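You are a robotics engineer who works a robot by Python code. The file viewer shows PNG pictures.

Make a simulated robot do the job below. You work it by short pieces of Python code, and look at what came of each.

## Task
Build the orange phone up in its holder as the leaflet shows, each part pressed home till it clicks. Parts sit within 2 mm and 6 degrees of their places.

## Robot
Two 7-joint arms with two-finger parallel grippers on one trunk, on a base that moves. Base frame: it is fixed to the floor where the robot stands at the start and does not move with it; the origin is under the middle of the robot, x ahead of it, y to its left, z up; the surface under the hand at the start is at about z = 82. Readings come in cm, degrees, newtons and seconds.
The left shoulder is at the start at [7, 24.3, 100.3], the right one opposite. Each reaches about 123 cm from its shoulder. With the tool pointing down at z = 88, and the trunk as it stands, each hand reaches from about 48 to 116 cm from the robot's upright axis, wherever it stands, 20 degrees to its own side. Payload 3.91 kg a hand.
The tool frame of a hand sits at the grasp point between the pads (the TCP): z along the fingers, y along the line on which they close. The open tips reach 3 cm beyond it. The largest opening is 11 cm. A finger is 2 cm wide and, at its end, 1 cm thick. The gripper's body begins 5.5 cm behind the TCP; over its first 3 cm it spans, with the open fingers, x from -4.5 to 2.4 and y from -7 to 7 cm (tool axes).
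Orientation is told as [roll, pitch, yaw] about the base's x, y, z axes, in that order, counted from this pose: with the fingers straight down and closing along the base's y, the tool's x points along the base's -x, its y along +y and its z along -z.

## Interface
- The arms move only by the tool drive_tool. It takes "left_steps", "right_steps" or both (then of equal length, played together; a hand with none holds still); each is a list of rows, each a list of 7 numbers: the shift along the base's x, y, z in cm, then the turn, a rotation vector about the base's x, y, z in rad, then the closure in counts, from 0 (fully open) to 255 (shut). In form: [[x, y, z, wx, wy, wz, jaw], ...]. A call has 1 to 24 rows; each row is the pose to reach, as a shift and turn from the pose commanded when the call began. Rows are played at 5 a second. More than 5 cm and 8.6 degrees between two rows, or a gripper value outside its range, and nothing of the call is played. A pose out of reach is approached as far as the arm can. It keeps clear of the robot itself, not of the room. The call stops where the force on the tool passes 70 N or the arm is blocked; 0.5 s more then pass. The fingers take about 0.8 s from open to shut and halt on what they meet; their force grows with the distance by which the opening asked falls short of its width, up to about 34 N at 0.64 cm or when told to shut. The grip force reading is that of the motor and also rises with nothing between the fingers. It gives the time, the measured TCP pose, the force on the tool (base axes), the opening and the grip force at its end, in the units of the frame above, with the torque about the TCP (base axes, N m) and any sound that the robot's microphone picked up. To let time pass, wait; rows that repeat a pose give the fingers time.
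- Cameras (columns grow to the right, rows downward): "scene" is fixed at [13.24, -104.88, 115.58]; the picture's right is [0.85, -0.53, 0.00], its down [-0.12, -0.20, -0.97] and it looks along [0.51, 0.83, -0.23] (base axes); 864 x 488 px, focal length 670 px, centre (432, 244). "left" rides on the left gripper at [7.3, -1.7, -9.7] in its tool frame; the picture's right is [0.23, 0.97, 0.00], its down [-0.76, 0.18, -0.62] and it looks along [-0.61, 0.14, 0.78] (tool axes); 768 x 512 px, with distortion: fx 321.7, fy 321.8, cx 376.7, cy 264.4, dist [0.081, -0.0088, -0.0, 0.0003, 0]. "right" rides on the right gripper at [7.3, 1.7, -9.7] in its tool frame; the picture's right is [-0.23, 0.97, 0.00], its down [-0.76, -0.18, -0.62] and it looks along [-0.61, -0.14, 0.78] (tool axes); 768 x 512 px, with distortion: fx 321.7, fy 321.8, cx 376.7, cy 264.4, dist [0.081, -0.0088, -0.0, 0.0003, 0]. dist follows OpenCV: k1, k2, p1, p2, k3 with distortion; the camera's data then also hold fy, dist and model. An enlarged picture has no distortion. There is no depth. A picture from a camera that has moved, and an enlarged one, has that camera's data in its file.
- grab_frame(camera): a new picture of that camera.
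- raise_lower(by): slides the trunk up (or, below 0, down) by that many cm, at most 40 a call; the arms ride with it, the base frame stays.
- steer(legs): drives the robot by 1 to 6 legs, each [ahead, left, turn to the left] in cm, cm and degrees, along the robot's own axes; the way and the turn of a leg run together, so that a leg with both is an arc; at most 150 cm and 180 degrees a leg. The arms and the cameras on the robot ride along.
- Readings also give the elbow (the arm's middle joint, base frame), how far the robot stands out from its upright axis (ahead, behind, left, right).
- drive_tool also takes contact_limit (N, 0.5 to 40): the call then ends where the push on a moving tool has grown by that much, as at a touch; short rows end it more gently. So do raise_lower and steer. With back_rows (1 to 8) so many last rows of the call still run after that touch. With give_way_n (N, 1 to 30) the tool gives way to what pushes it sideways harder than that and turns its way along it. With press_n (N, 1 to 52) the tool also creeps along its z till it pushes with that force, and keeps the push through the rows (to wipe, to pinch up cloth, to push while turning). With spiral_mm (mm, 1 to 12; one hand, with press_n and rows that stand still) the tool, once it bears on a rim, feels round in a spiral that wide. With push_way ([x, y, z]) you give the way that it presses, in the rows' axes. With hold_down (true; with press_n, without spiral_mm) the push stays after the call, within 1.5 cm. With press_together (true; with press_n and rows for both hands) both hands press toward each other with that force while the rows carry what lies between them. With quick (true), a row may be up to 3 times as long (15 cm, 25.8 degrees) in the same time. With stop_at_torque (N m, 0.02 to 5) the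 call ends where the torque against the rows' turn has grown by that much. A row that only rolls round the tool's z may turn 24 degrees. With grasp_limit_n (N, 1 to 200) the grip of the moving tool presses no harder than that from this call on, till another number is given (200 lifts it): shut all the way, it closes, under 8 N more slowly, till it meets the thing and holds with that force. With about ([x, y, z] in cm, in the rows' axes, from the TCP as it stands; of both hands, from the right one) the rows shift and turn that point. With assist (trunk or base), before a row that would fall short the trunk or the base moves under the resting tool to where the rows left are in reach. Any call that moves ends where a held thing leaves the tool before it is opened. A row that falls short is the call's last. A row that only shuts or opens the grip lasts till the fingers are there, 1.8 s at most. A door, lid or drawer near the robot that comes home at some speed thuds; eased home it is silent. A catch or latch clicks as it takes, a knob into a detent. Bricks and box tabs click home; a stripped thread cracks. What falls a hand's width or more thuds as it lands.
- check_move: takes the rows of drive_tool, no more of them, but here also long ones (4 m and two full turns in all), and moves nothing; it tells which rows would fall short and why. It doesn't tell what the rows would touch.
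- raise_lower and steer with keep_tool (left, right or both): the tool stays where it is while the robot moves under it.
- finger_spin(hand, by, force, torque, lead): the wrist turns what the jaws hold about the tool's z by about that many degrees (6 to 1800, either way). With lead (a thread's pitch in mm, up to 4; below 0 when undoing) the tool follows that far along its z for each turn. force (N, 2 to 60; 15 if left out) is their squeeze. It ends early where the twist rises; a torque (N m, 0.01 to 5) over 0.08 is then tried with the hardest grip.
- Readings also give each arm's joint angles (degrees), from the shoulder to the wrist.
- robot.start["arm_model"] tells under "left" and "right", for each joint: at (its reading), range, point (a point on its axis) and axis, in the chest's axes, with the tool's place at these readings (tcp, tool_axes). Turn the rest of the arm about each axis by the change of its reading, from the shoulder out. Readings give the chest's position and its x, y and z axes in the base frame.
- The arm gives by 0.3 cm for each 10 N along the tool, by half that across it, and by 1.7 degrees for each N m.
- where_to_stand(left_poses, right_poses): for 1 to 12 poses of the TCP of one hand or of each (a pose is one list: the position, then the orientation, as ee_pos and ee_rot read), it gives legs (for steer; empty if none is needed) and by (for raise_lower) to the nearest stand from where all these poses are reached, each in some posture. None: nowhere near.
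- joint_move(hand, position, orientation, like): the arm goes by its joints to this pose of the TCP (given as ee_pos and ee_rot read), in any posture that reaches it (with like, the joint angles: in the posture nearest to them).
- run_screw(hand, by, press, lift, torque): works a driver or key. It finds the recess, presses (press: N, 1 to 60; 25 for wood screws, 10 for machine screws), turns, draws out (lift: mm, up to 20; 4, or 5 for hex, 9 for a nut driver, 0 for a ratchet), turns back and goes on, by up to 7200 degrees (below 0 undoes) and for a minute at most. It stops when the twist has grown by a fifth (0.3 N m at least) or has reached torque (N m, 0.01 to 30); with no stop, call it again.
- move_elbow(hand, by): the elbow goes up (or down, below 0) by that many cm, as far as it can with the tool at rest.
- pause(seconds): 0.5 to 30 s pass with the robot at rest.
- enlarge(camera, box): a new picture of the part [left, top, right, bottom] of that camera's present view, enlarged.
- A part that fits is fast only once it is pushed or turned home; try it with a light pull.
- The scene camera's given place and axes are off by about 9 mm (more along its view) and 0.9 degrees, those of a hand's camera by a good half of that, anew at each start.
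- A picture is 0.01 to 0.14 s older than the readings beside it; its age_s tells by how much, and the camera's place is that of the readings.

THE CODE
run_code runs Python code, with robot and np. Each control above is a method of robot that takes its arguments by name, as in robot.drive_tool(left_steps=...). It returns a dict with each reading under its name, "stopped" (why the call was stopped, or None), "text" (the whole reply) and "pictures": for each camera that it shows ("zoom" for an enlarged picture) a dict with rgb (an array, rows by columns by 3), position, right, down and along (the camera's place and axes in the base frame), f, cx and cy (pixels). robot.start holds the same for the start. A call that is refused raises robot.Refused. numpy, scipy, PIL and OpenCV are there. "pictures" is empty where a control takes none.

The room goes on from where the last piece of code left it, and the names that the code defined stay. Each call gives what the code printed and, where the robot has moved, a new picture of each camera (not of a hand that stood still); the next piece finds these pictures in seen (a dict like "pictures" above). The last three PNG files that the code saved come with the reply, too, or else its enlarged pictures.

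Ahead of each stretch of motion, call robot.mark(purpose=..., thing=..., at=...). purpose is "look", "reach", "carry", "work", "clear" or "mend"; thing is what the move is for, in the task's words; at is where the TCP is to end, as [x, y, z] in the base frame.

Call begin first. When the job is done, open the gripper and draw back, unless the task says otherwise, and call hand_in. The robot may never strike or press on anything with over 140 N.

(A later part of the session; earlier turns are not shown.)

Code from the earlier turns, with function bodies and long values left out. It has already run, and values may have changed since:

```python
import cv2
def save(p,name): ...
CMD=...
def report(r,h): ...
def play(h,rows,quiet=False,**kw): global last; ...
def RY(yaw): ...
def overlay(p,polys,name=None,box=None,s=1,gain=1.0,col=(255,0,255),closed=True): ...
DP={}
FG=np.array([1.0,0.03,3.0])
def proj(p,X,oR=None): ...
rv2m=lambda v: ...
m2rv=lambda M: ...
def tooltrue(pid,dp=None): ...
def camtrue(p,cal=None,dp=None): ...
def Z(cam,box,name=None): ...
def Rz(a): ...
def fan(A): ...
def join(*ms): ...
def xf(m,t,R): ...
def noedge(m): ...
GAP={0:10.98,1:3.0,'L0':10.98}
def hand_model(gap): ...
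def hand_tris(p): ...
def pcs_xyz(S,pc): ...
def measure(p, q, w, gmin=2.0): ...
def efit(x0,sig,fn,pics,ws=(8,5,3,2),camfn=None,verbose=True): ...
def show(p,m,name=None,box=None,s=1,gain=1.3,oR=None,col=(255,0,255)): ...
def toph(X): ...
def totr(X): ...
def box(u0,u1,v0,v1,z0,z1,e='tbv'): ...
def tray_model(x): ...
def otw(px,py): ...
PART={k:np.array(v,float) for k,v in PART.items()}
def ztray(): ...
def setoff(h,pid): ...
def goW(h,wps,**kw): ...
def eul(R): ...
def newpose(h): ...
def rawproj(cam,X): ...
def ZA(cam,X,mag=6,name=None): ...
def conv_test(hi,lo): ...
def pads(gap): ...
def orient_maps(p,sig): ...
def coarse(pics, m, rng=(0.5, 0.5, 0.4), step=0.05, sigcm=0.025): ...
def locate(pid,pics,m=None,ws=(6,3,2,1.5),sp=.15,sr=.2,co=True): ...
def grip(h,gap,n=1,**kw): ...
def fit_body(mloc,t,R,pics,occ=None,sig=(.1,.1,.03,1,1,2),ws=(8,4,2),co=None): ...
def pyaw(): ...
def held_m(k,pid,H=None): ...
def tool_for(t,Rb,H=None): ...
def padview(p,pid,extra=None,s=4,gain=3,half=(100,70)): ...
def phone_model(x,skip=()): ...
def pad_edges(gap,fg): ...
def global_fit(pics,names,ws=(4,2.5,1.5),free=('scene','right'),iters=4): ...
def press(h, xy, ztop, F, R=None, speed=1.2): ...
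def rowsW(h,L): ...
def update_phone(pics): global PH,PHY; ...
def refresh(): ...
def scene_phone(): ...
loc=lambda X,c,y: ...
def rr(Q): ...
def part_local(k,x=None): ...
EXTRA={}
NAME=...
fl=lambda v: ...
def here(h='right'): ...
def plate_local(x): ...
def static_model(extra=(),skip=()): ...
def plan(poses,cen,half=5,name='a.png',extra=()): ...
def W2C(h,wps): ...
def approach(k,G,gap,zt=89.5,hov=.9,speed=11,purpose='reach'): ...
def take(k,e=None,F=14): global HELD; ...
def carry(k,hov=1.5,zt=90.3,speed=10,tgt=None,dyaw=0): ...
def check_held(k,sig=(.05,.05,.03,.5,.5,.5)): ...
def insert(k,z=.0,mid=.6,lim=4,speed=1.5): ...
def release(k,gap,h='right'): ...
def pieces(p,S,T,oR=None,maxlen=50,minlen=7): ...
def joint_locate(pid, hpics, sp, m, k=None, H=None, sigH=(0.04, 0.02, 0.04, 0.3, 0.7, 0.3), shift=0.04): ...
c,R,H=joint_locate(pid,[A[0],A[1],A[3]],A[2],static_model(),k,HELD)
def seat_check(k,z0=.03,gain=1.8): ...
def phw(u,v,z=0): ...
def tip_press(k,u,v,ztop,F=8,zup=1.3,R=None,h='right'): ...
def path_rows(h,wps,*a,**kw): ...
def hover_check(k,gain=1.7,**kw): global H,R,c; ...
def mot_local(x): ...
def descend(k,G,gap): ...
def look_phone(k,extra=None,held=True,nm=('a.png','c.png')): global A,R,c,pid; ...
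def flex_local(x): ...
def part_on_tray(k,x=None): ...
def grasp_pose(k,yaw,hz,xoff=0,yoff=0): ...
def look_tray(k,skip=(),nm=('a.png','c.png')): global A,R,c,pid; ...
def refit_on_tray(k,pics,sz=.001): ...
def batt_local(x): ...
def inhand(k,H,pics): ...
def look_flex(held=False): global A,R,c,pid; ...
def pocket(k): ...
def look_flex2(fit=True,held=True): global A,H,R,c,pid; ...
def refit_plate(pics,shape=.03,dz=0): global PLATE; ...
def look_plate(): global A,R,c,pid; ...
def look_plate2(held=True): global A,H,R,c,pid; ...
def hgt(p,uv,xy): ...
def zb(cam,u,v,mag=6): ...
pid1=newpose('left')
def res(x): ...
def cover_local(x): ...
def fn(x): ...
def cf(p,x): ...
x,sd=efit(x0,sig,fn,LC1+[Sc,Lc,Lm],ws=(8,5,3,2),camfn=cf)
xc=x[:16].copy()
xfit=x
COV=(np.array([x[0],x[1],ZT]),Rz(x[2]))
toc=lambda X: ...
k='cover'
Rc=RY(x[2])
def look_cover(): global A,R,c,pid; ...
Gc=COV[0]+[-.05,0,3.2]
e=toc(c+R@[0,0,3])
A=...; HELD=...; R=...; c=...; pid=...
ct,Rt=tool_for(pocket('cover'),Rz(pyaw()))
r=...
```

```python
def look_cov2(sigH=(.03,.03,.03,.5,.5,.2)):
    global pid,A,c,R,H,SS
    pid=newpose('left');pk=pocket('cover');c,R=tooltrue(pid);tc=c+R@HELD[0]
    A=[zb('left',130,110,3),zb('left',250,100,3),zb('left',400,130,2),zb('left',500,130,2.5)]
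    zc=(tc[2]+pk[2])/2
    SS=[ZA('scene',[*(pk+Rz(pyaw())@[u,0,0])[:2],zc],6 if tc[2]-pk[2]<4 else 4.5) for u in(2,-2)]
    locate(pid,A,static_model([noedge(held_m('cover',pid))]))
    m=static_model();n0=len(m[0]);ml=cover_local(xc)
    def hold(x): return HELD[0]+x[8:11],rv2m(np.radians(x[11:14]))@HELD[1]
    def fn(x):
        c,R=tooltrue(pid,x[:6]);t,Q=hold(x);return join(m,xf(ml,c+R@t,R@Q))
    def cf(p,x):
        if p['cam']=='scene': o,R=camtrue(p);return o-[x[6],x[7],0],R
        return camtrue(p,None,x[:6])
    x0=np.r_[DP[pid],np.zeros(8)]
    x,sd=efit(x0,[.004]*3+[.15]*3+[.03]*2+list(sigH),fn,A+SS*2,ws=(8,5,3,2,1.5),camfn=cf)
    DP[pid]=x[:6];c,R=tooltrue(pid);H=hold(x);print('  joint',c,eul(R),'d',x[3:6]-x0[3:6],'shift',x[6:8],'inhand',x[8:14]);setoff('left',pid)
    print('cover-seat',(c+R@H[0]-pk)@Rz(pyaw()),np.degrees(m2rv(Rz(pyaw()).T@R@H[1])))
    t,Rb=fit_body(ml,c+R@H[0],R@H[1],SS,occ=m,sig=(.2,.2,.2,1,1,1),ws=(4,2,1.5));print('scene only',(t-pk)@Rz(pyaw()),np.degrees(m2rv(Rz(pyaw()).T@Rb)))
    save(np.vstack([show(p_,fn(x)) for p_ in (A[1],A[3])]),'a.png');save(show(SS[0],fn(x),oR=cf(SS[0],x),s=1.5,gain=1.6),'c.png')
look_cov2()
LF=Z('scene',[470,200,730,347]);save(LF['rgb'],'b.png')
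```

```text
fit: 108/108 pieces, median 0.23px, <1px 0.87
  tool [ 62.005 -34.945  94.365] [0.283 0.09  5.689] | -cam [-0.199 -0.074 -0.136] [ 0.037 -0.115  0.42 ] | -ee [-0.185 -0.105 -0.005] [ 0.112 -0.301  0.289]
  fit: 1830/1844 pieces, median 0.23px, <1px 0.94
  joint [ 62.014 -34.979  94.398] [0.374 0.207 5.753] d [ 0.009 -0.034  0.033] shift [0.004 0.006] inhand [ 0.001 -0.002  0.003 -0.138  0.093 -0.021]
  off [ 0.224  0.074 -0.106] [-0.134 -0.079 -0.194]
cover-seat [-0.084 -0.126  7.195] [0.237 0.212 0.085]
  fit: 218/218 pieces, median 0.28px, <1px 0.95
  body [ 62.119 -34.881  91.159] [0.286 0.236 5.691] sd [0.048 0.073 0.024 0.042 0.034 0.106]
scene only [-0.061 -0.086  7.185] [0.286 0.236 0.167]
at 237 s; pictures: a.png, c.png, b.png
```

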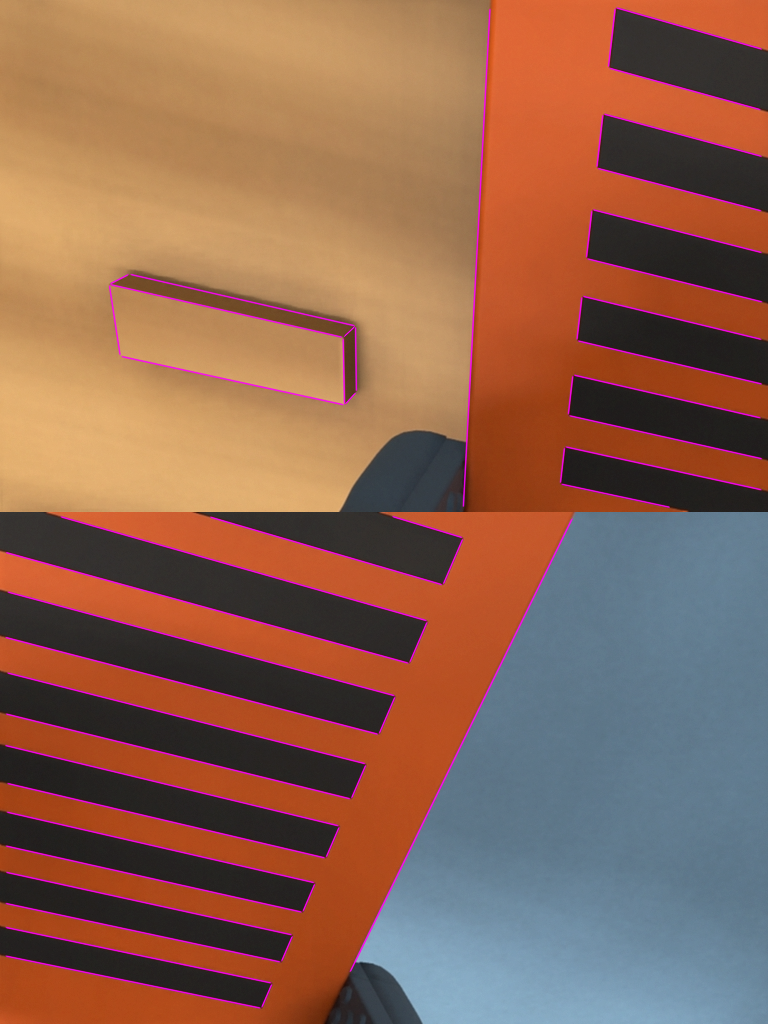

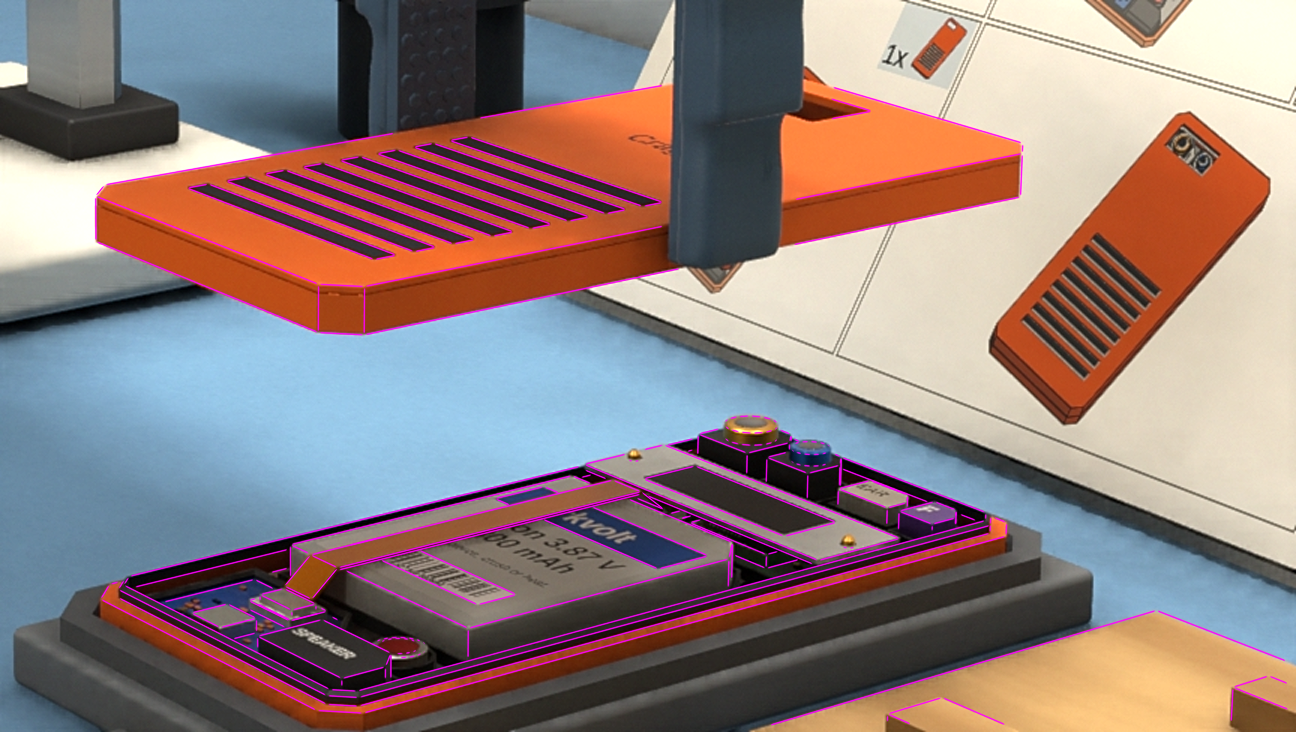

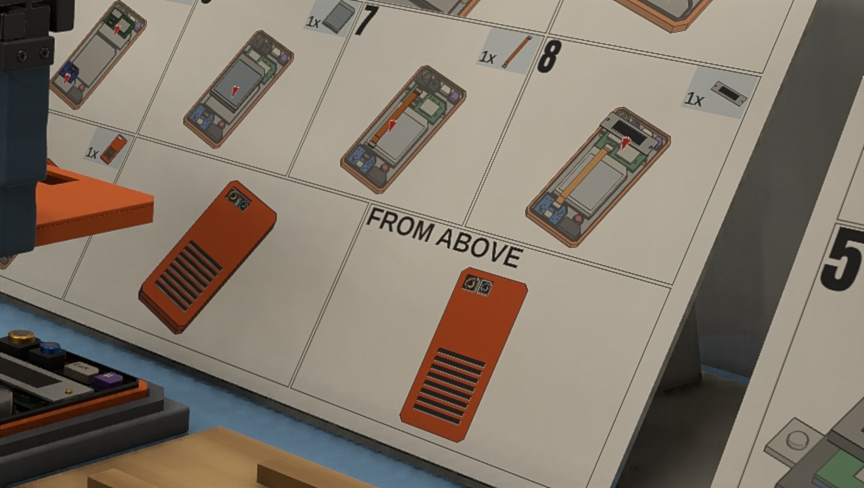

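```python
HELD=H;ct,Rt=tool_for(pocket('cover'),Rz(pyaw()))
robot.mark(purpose='carry',thing=NAME[k],at=fl(ct))
r=goW('left',[(ct+[0,0,2.2],Rt,None,6),(ct+[0,0,1.0],Rt,None,2.5)],hold=2)
print(r['left_elbow']);look_cov2()
```

```text
{'time_s': 239.1, 'stopped': None, 'ee_pos': [62.19, -34.75, 88.2], 'ee_rot': [0.1, -0.2, 5.5], 'wrist_force': [0.2, 1.1, -0.5], 'ft_torque': [-0.03, 0.02, 0.02], 'finger_gap': 8.32, 'finger_force': 20.3}
    left_mean force : [0.15, -0.14, -0.5]
    right_mean force : [0.04, 0.11, 0.43]
    left joints allow a turn about the tool's z of : [90.0, -250.0]
[60.1, 14.61, 118.33]
  fit: 69/69 pieces, median 0.34px, <1px 0.87
  tool [ 62.085 -34.876  88.205] [-0.002  0.01   5.607] | -cam [-0.15  -0.103 -0.116] [0.04  0.116 0.207] | -ee [-0.105 -0.126  0.005] [-0.122  0.199  0.107]
  fit: 1382/1453 pieces, median 0.22px, <1px 0.88
  joint [ 62.093 -34.907  88.204] [0.276 0.037 5.749] d [ 0.007 -0.031 -0.   ] shift [-0.002  0.007] inhand [-0.002  0.001 -0.004  0.042 -0.095 -0.001]
  off [ 0.203  0.148 -0.109] [-0.269 -0.135 -0.276]
cover-seat [ 0.013 -0.067  1.007] [ 0.098 -0.053  0.082]
  fit: 263/264 pieces, median 0.36px, <1px 0.91
  body [ 62.158 -34.891  84.999] [ 0.096 -0.021  5.686] sd [0.038 0.059 0.024 0.032 0.028 0.065]
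scene only [-0.023 -0.099  1.025] [ 0.096 -0.021  0.162]
at 239 s; pictures: scene, left, a.png, c.png
```

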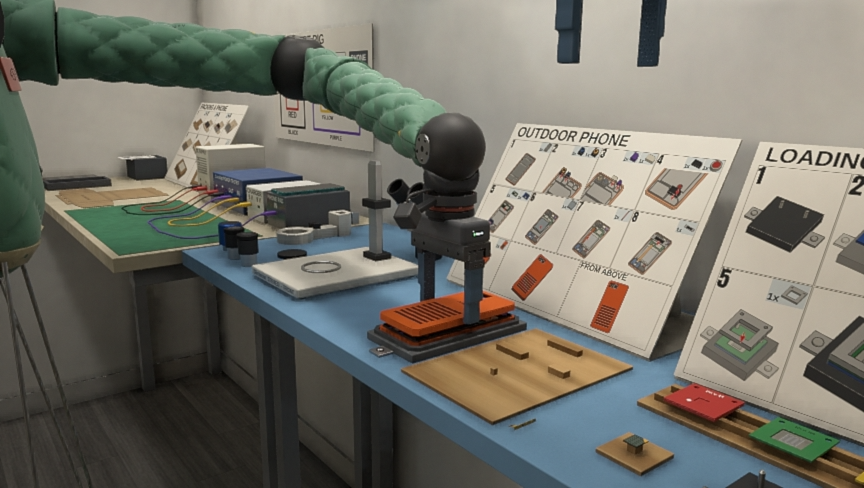

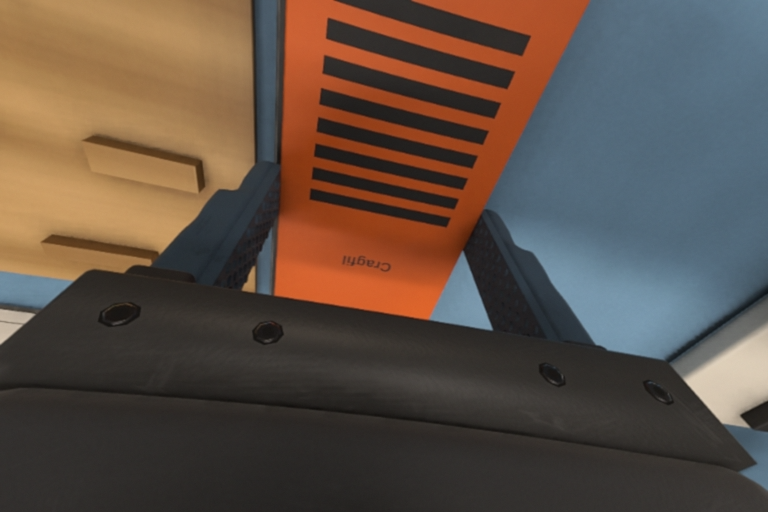

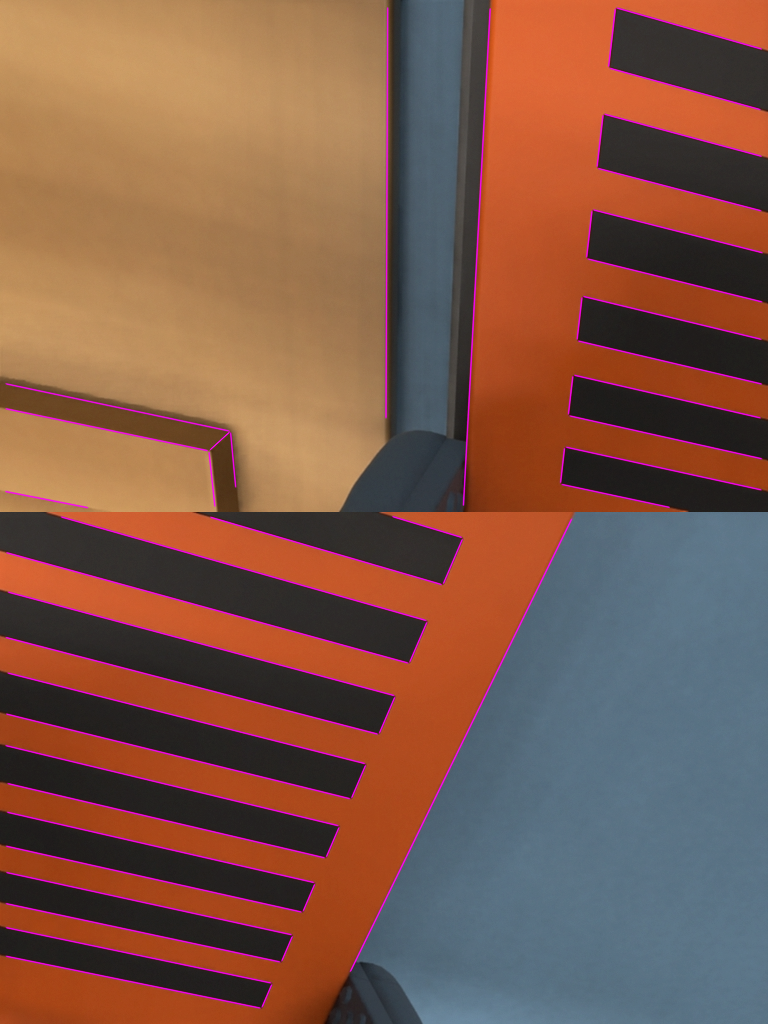

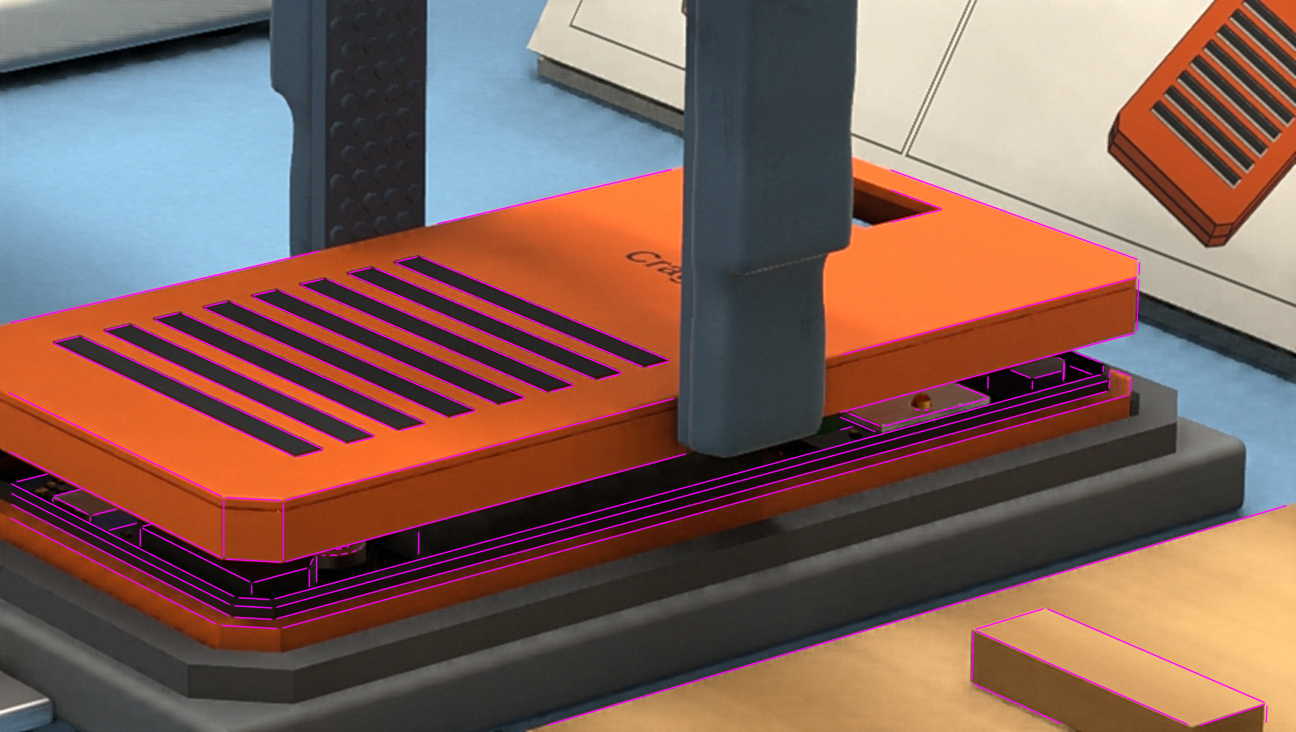

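```python
HELD=H;ct,Rt=tool_for(pocket('cover'),Rz(pyaw()));ct=ct+[0,-.01,0]
robot.mark(purpose='work',thing=NAME[k],at=fl(ct))
r=goW('left',[(ct+[0,0,.55],Rt,None,1.0),(ct+[0,0,0],Rt,None,.8)],hold=2,contact_limit=5)
look_cov2()
```

```text
{'time_s': 241.3, 'stopped': None, 'ee_pos': [62.13, -34.65, 87.25], 'ee_rot': [0.0, -0.3, 5.5], 'wrist_force': [2.3, 0.1, 0.4], 'ft_torque': [-0.03, -0.08, -0.02], 'finger_gap': 8.32, 'finger_force': 19.7}
    left_mean force : [2.54, -0.68, 0.5]
    right_mean force : [0.23, -0.15, -0.29]
    left joints allow a turn about the tool's z of : [90.0, -270.0]
  fit: 66/77 pieces, median 0.37px, <1px 0.84
  tool [ 62.033 -34.77   87.321] [0.066 0.058 5.709] | -cam [-0.118 -0.151 -0.125] [0.065 0.195 0.327] | -ee [-0.097 -0.12   0.071] [0.031 0.363 0.209]
  fit: 1099/1100 pieces, median 0.19px, <1px 0.96
  joint [ 62.077 -34.808  87.292] [ 0.274 -0.076  5.646] d [ 0.044 -0.038 -0.03 ] shift [-0.019  0.022] inhand [ 0.001 -0.001 -0.003  0.073  0.025  0.015]
  off [ 0.202  0.11  -0.202] [-0.381  0.022 -0.255]
cover-seat [0.012 0.033 0.097] [ 0.023 -0.142 -0.036]
  fit: 265/265 pieces, median 0.32px, <1px 0.94
  body [ 62.119 -34.796  84.098] [ 0.012 -0.105  5.591] sd [0.037 0.057 0.024 0.032 0.028 0.062]
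scene only [-0.053 -0.001  0.124] [ 0.012 -0.105  0.067]
at 241 s; pictures: scene, left, a.png, c.png
```

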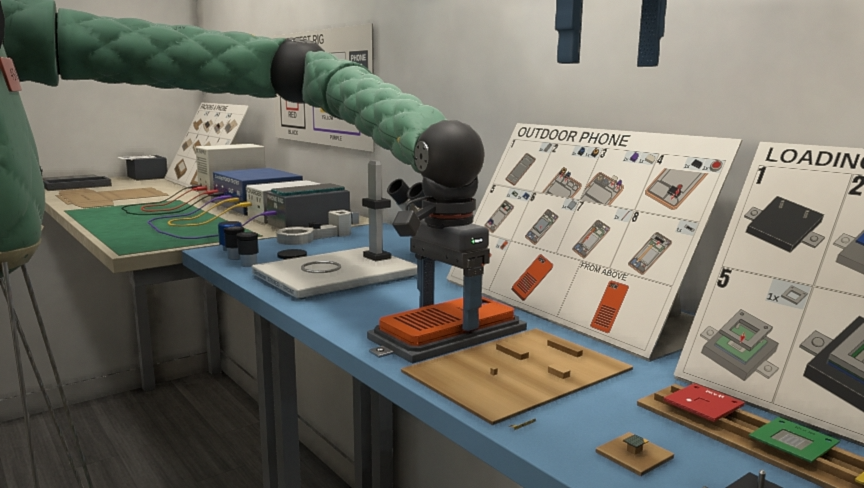

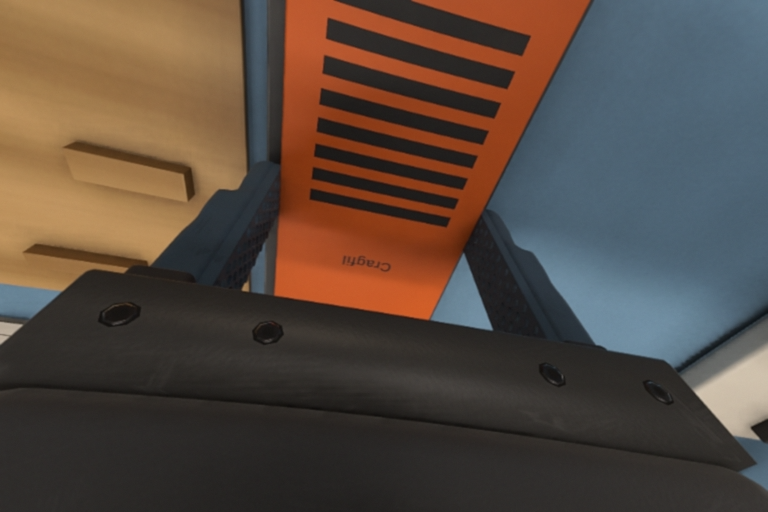

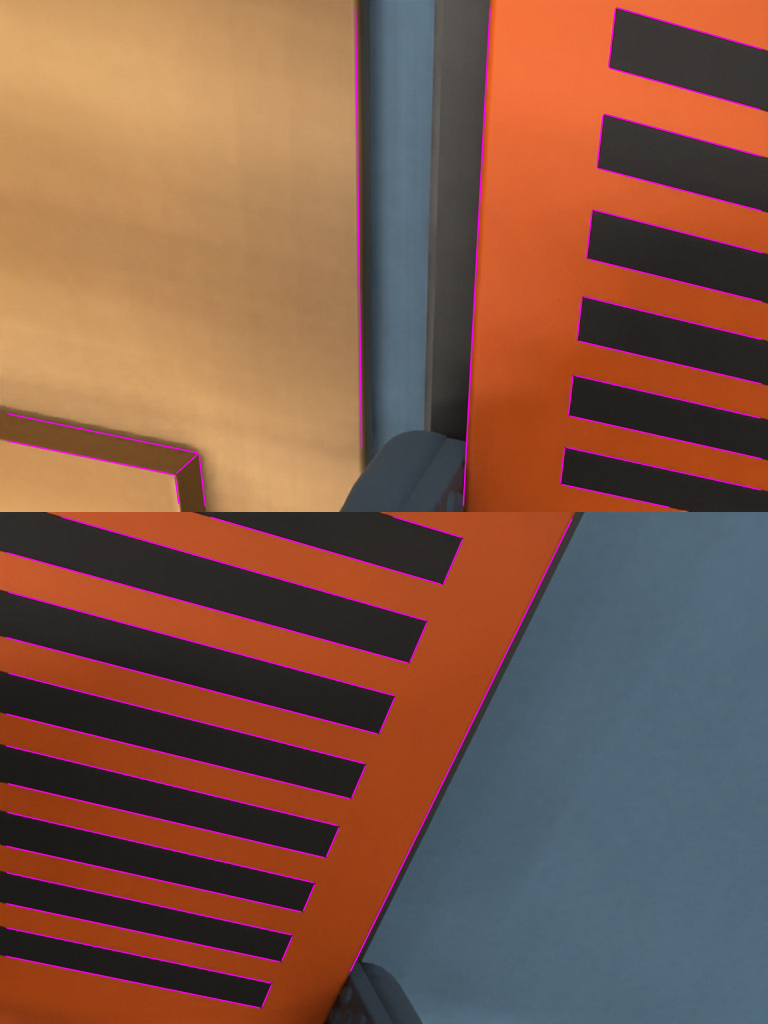

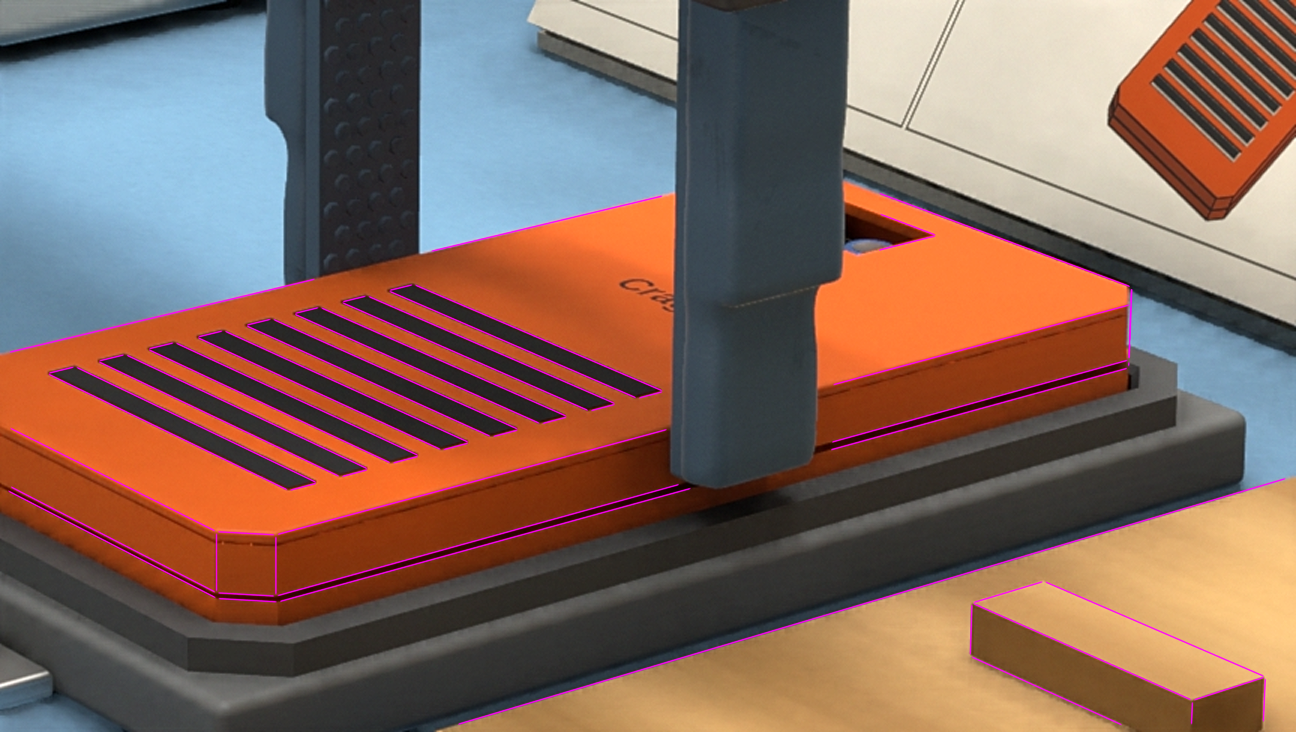

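```python
r=release('cover',9.2,'left')
p=here('left');X=pocket('cover')+[0,0,3+xc[6]]
robot.mark(purpose='work',thing=NAME[k],at=fl(X))
r=goW('left',[([p[0],p[1],X[2]+.8],None,None,3)])
r=goW('left',[(X+[0,0,.7],RY(pyaw()),4.5,.3)],hold=1)
r=goW('left',[(X+[0,0,-.55],None,None,1.2)],hold=2,contact_limit=22)
def look_cov3():
    global pid,SS
    pid=newpose('left');pk=pocket('cover')
    SS=[ZA('scene',pk+Rz(pyaw())@[u,0,0],6) for u in(3,-3)]
    t,Rb=fit_body(cover_local(xc),pk+[0,0,.03],Rz(pyaw()),SS,sig=(.04,.04,.2,1,1,.3),ws=(5,3,2,1.5));print('scene only',(t-pk)@Rz(pyaw()),np.degrees(m2rv(Rz(pyaw()).T@Rb)))
    for n,p_ in zip('ac',SS): save(cv2.resize(np.clip(p_['rgb']*1.7,0,255).astype(np.uint8),None,fx=1.5,fy=1.5,interpolation=cv2.INTER_CUBIC),n+'.png')
look_cov3()
```

```text
{'time_s': 242.0, 'stopped': None, 'ee_pos': [62.29, -34.51, 87.21], 'ee_rot': [0.0, -0.2, 5.5], 'wrist_force': [0.1, 0.2, 0.3], 'ft_torque': [0.02, 0.01, -0.01], 'finger_gap': 9.22, 'finger_force': 0.0}
    left joints allow a turn about the tool's z of : [90.0, -270.0]
{'time_s': 243.5, 'stopped': None, 'ee_pos': [62.14, -34.63, 88.6], 'ee_rot': [0.0, -0.2, 5.5], 'wrist_force': [0.6, 0.8, -0.8], 'ft_torque': [0.0, 0.02, 0.01], 'finger_gap': 9.22, 'finger_force': 0.1}
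    left joints allow a turn about the tool's z of : [90.0, -250.0]
{'time_s': 245.2, 'stopped': None, 'ee_pos': [62.25, -34.65, 88.49], 'ee_rot': [-0.1, 0.3, 5.3], 'wrist_force': [0.4, -0.2, -0.3], 'ft_torque': [0.04, -0.01, -0.03], 'finger_gap': 5.03, 'finger_force': 0.1}
    left joints allow a turn about the tool's z of : [90.0, -250.0]
{'time_s': 247.3, 'stopped': None, 'ee_pos': [62.29, -34.62, 87.96], 'ee_rot': [-0.1, -0.1, 5.3], 'wrist_force': [0.7, 0.9, 17.6], 'ft_torque': [0.12, -0.02, 0.0], 'finger_gap': 4.57, 'finger_force': 0.1}
    left_mean force : [1.37, 1.36, 16.61]
    right_mean force : [0.07, 0.11, -0.18]
    left joints allow a turn about the tool's z of : [90.0, -270.0]
    heard : snap
  fit: 234/263 pieces, median 0.32px, <1px 0.84
  body [ 62.152 -34.775  83.978] [0.025 0.081 5.63 ] sd [0.02  0.031 0.013 0.034 0.021 0.064]
scene only [-0.017  0.017  0.004] [0.025 0.081 0.107]
at 247 s; pictures: scene, left, a.png, c.png
```

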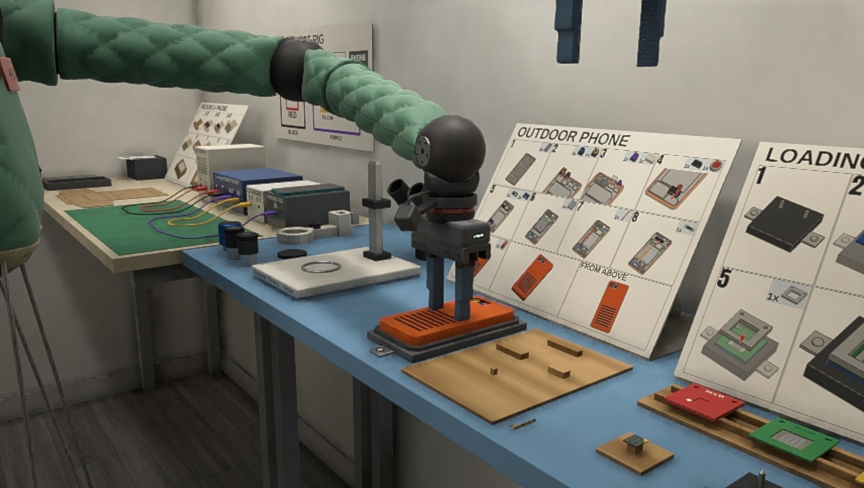

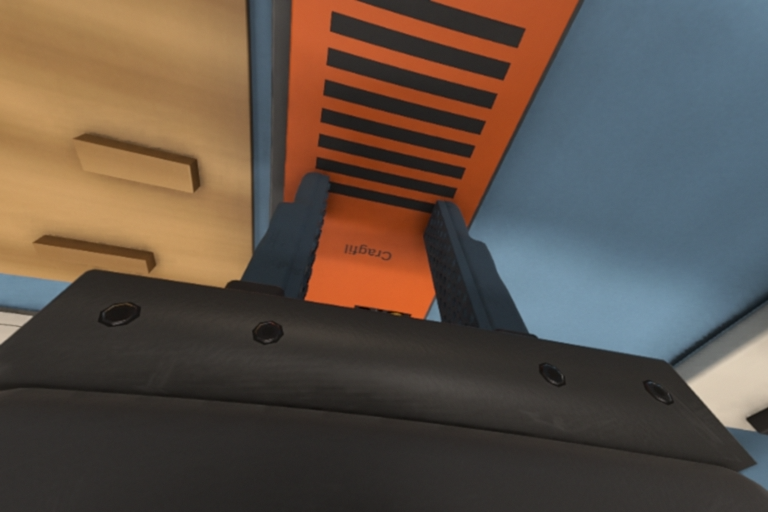

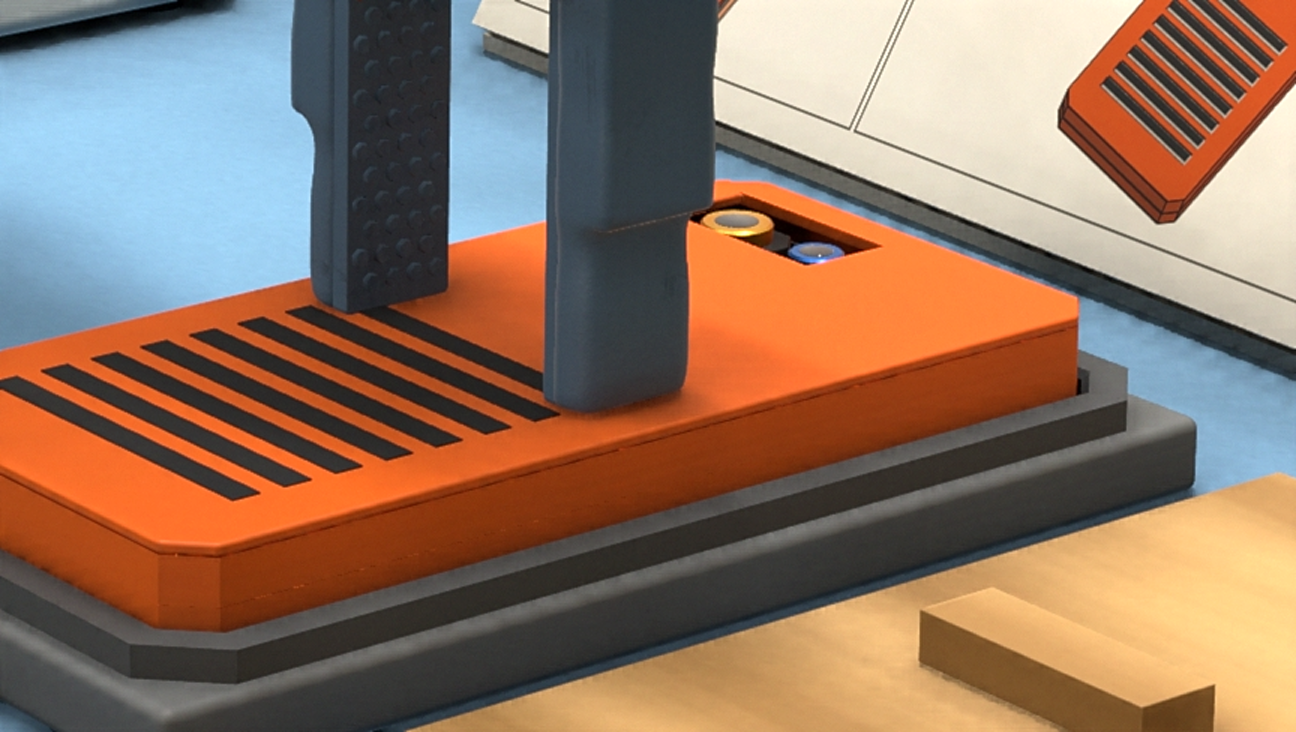

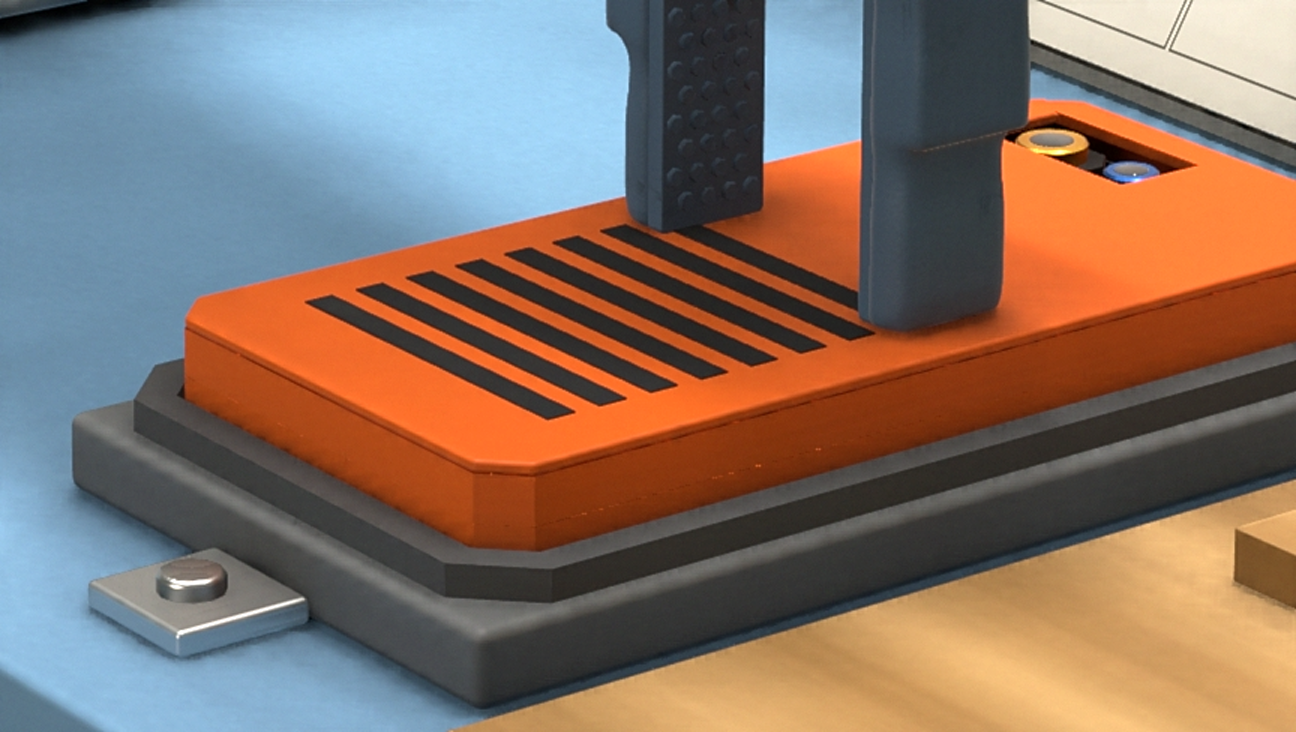

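```python
p=here('left')
robot.mark(purpose='clear',thing=NAME[k],at=[58.,-33.,104.])
r=goW('left',[([p[0],p[1],90.],None,4.5,4),([58,-33,104],None,11)],speed=13,hold=2)
look_cov3()
T=ZA('left',pocket('cover'),2.2);save(np.clip(T['rgb']*1.4,0,255).astype(np.uint8),'b.png')
```

```text
{'time_s': 250.0, 'stopped': None, 'ee_pos': [57.98, -32.83, 103.91], 'ee_rot': [-0.4, -0.1, 5.4], 'wrist_force': [0.3, -0.8, -0.2], 'ft_torque': [0.03, -0.01, 0.01], 'finger_gap': 11.01, 'finger_force': 0.1}
    left_mean force : [0.44, -0.03, 0.08]
    right_mean force : [0.3, -0.16, 0.03]
    left joints allow a turn about the tool's z of : [90.0, -250.0]
  fit: 254/287 pieces, median 0.31px, <1px 0.84
  body [ 62.153 -34.766  83.983] [0.014 0.081 5.622] sd [0.02  0.03  0.013 0.027 0.02  0.054]
scene only [-0.016  0.026  0.009] [0.014 0.081 0.099]
at 250 s; pictures: scene, left, a.png, c.png, b.png
```

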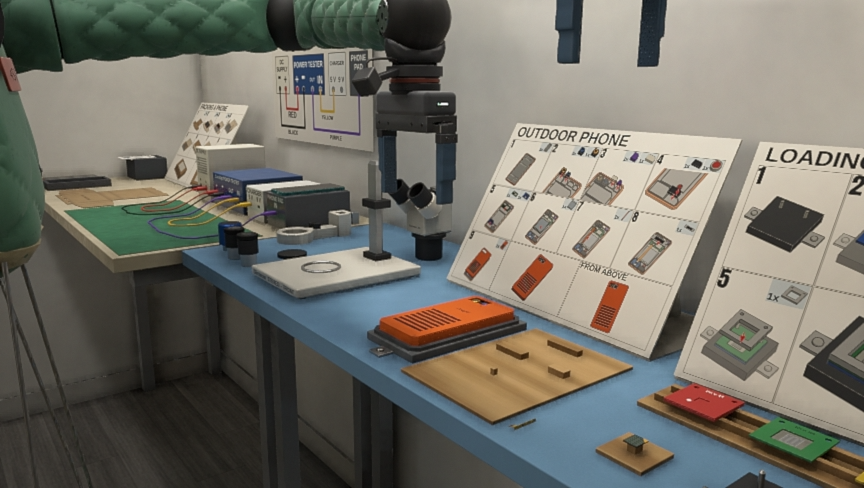

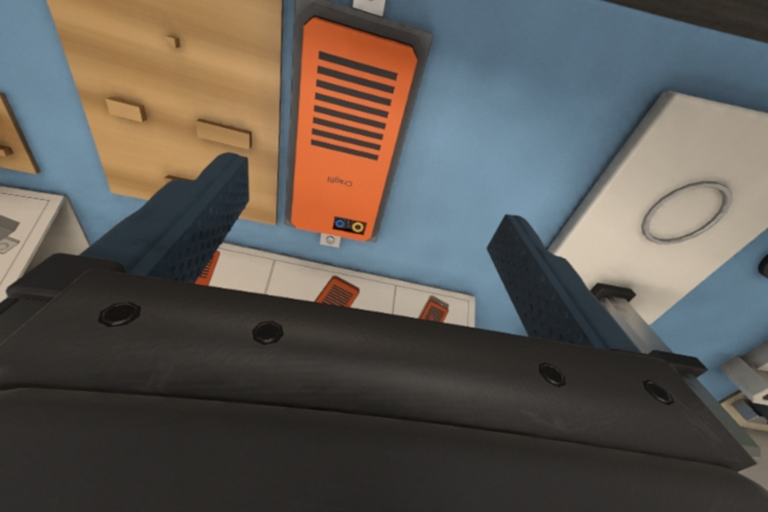

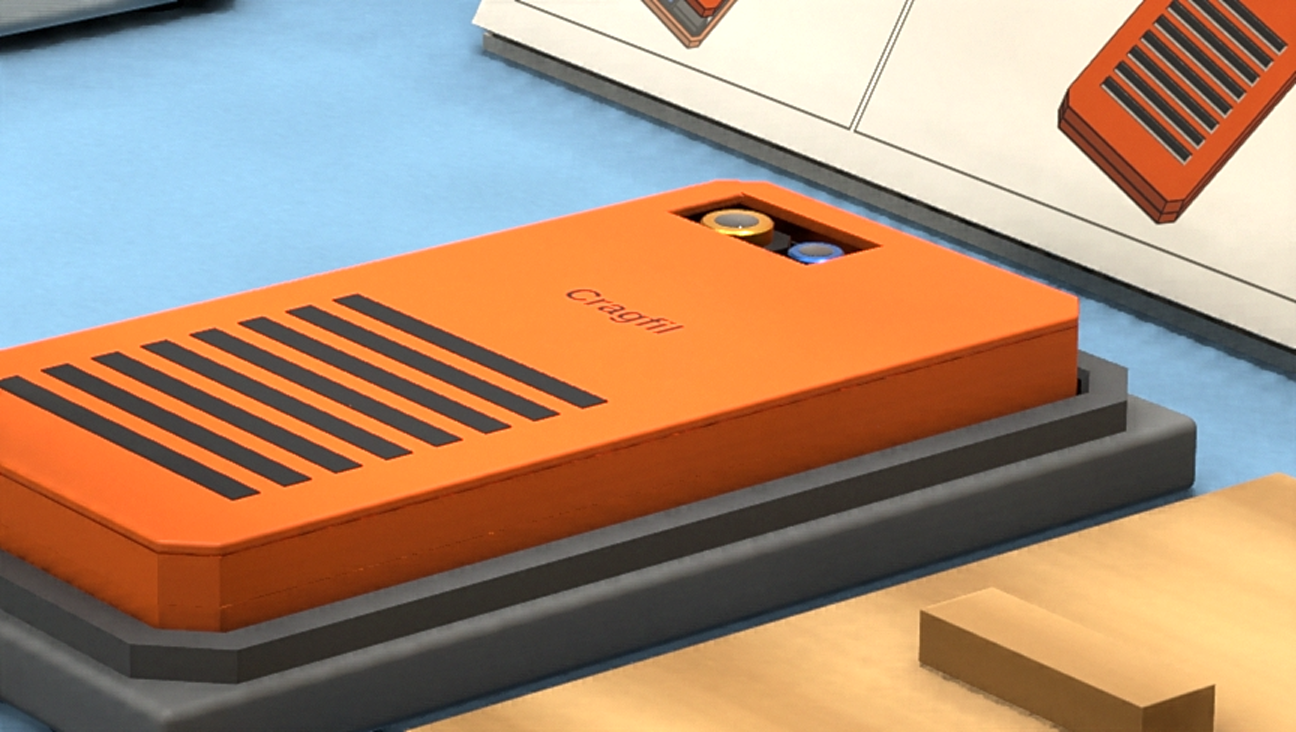

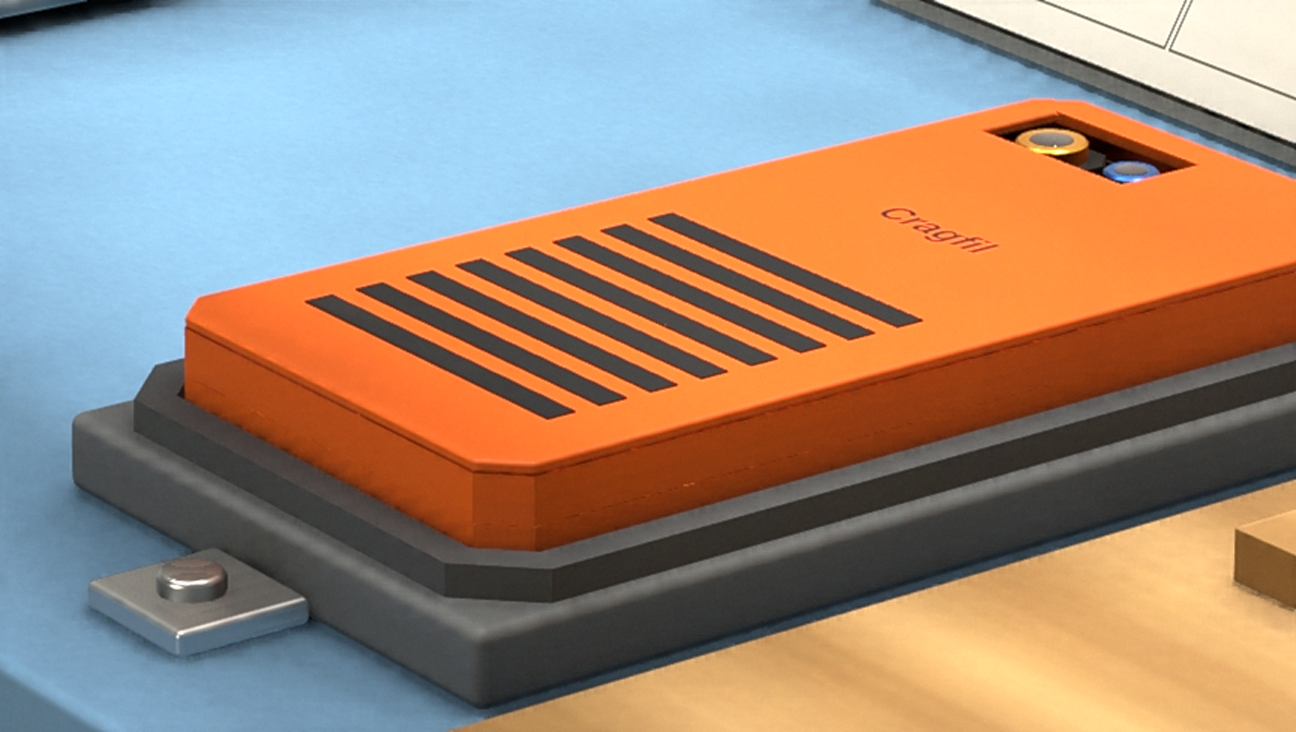

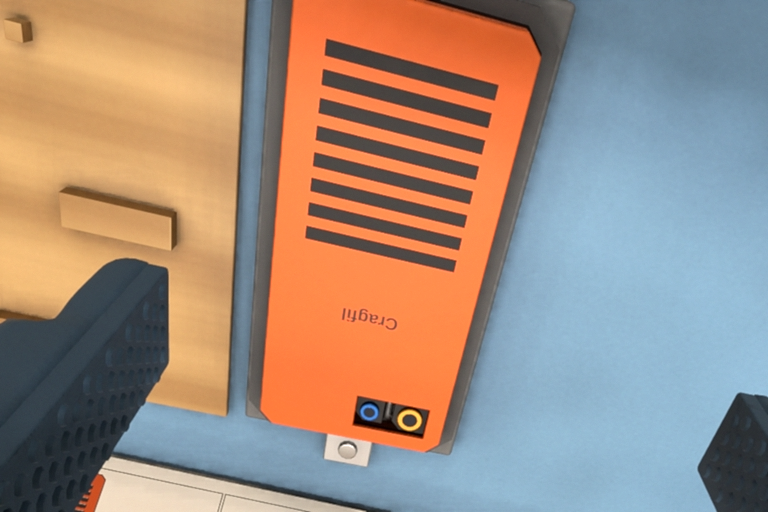

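```python
a=robot.start['pictures']['scene']['rgb'];b=robot.grab_frame(camera='scene')['pictures']['scene']['rgb']
d=np.abs(cv2.GaussianBlur(a,(0,0),1).astype(int)-cv2.GaussianBlur(b,(0,0),1).astype(int))
save(np.vstack([a[120:],b[120:],np.clip(d*4,0,255).astype(np.uint8)[120:]]),'a.png')
```

```text
at 250 s; pictures: a.png
```

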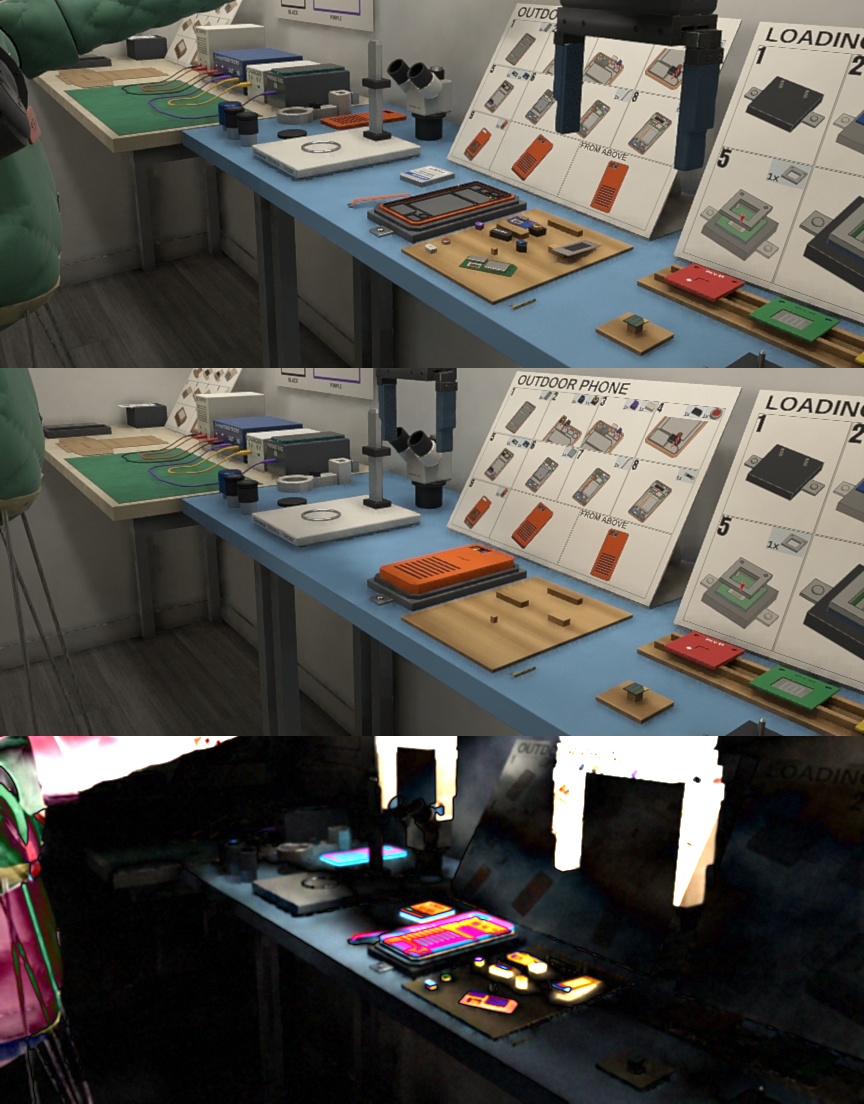

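Request:
hand_in()

```text
Handed in.
```

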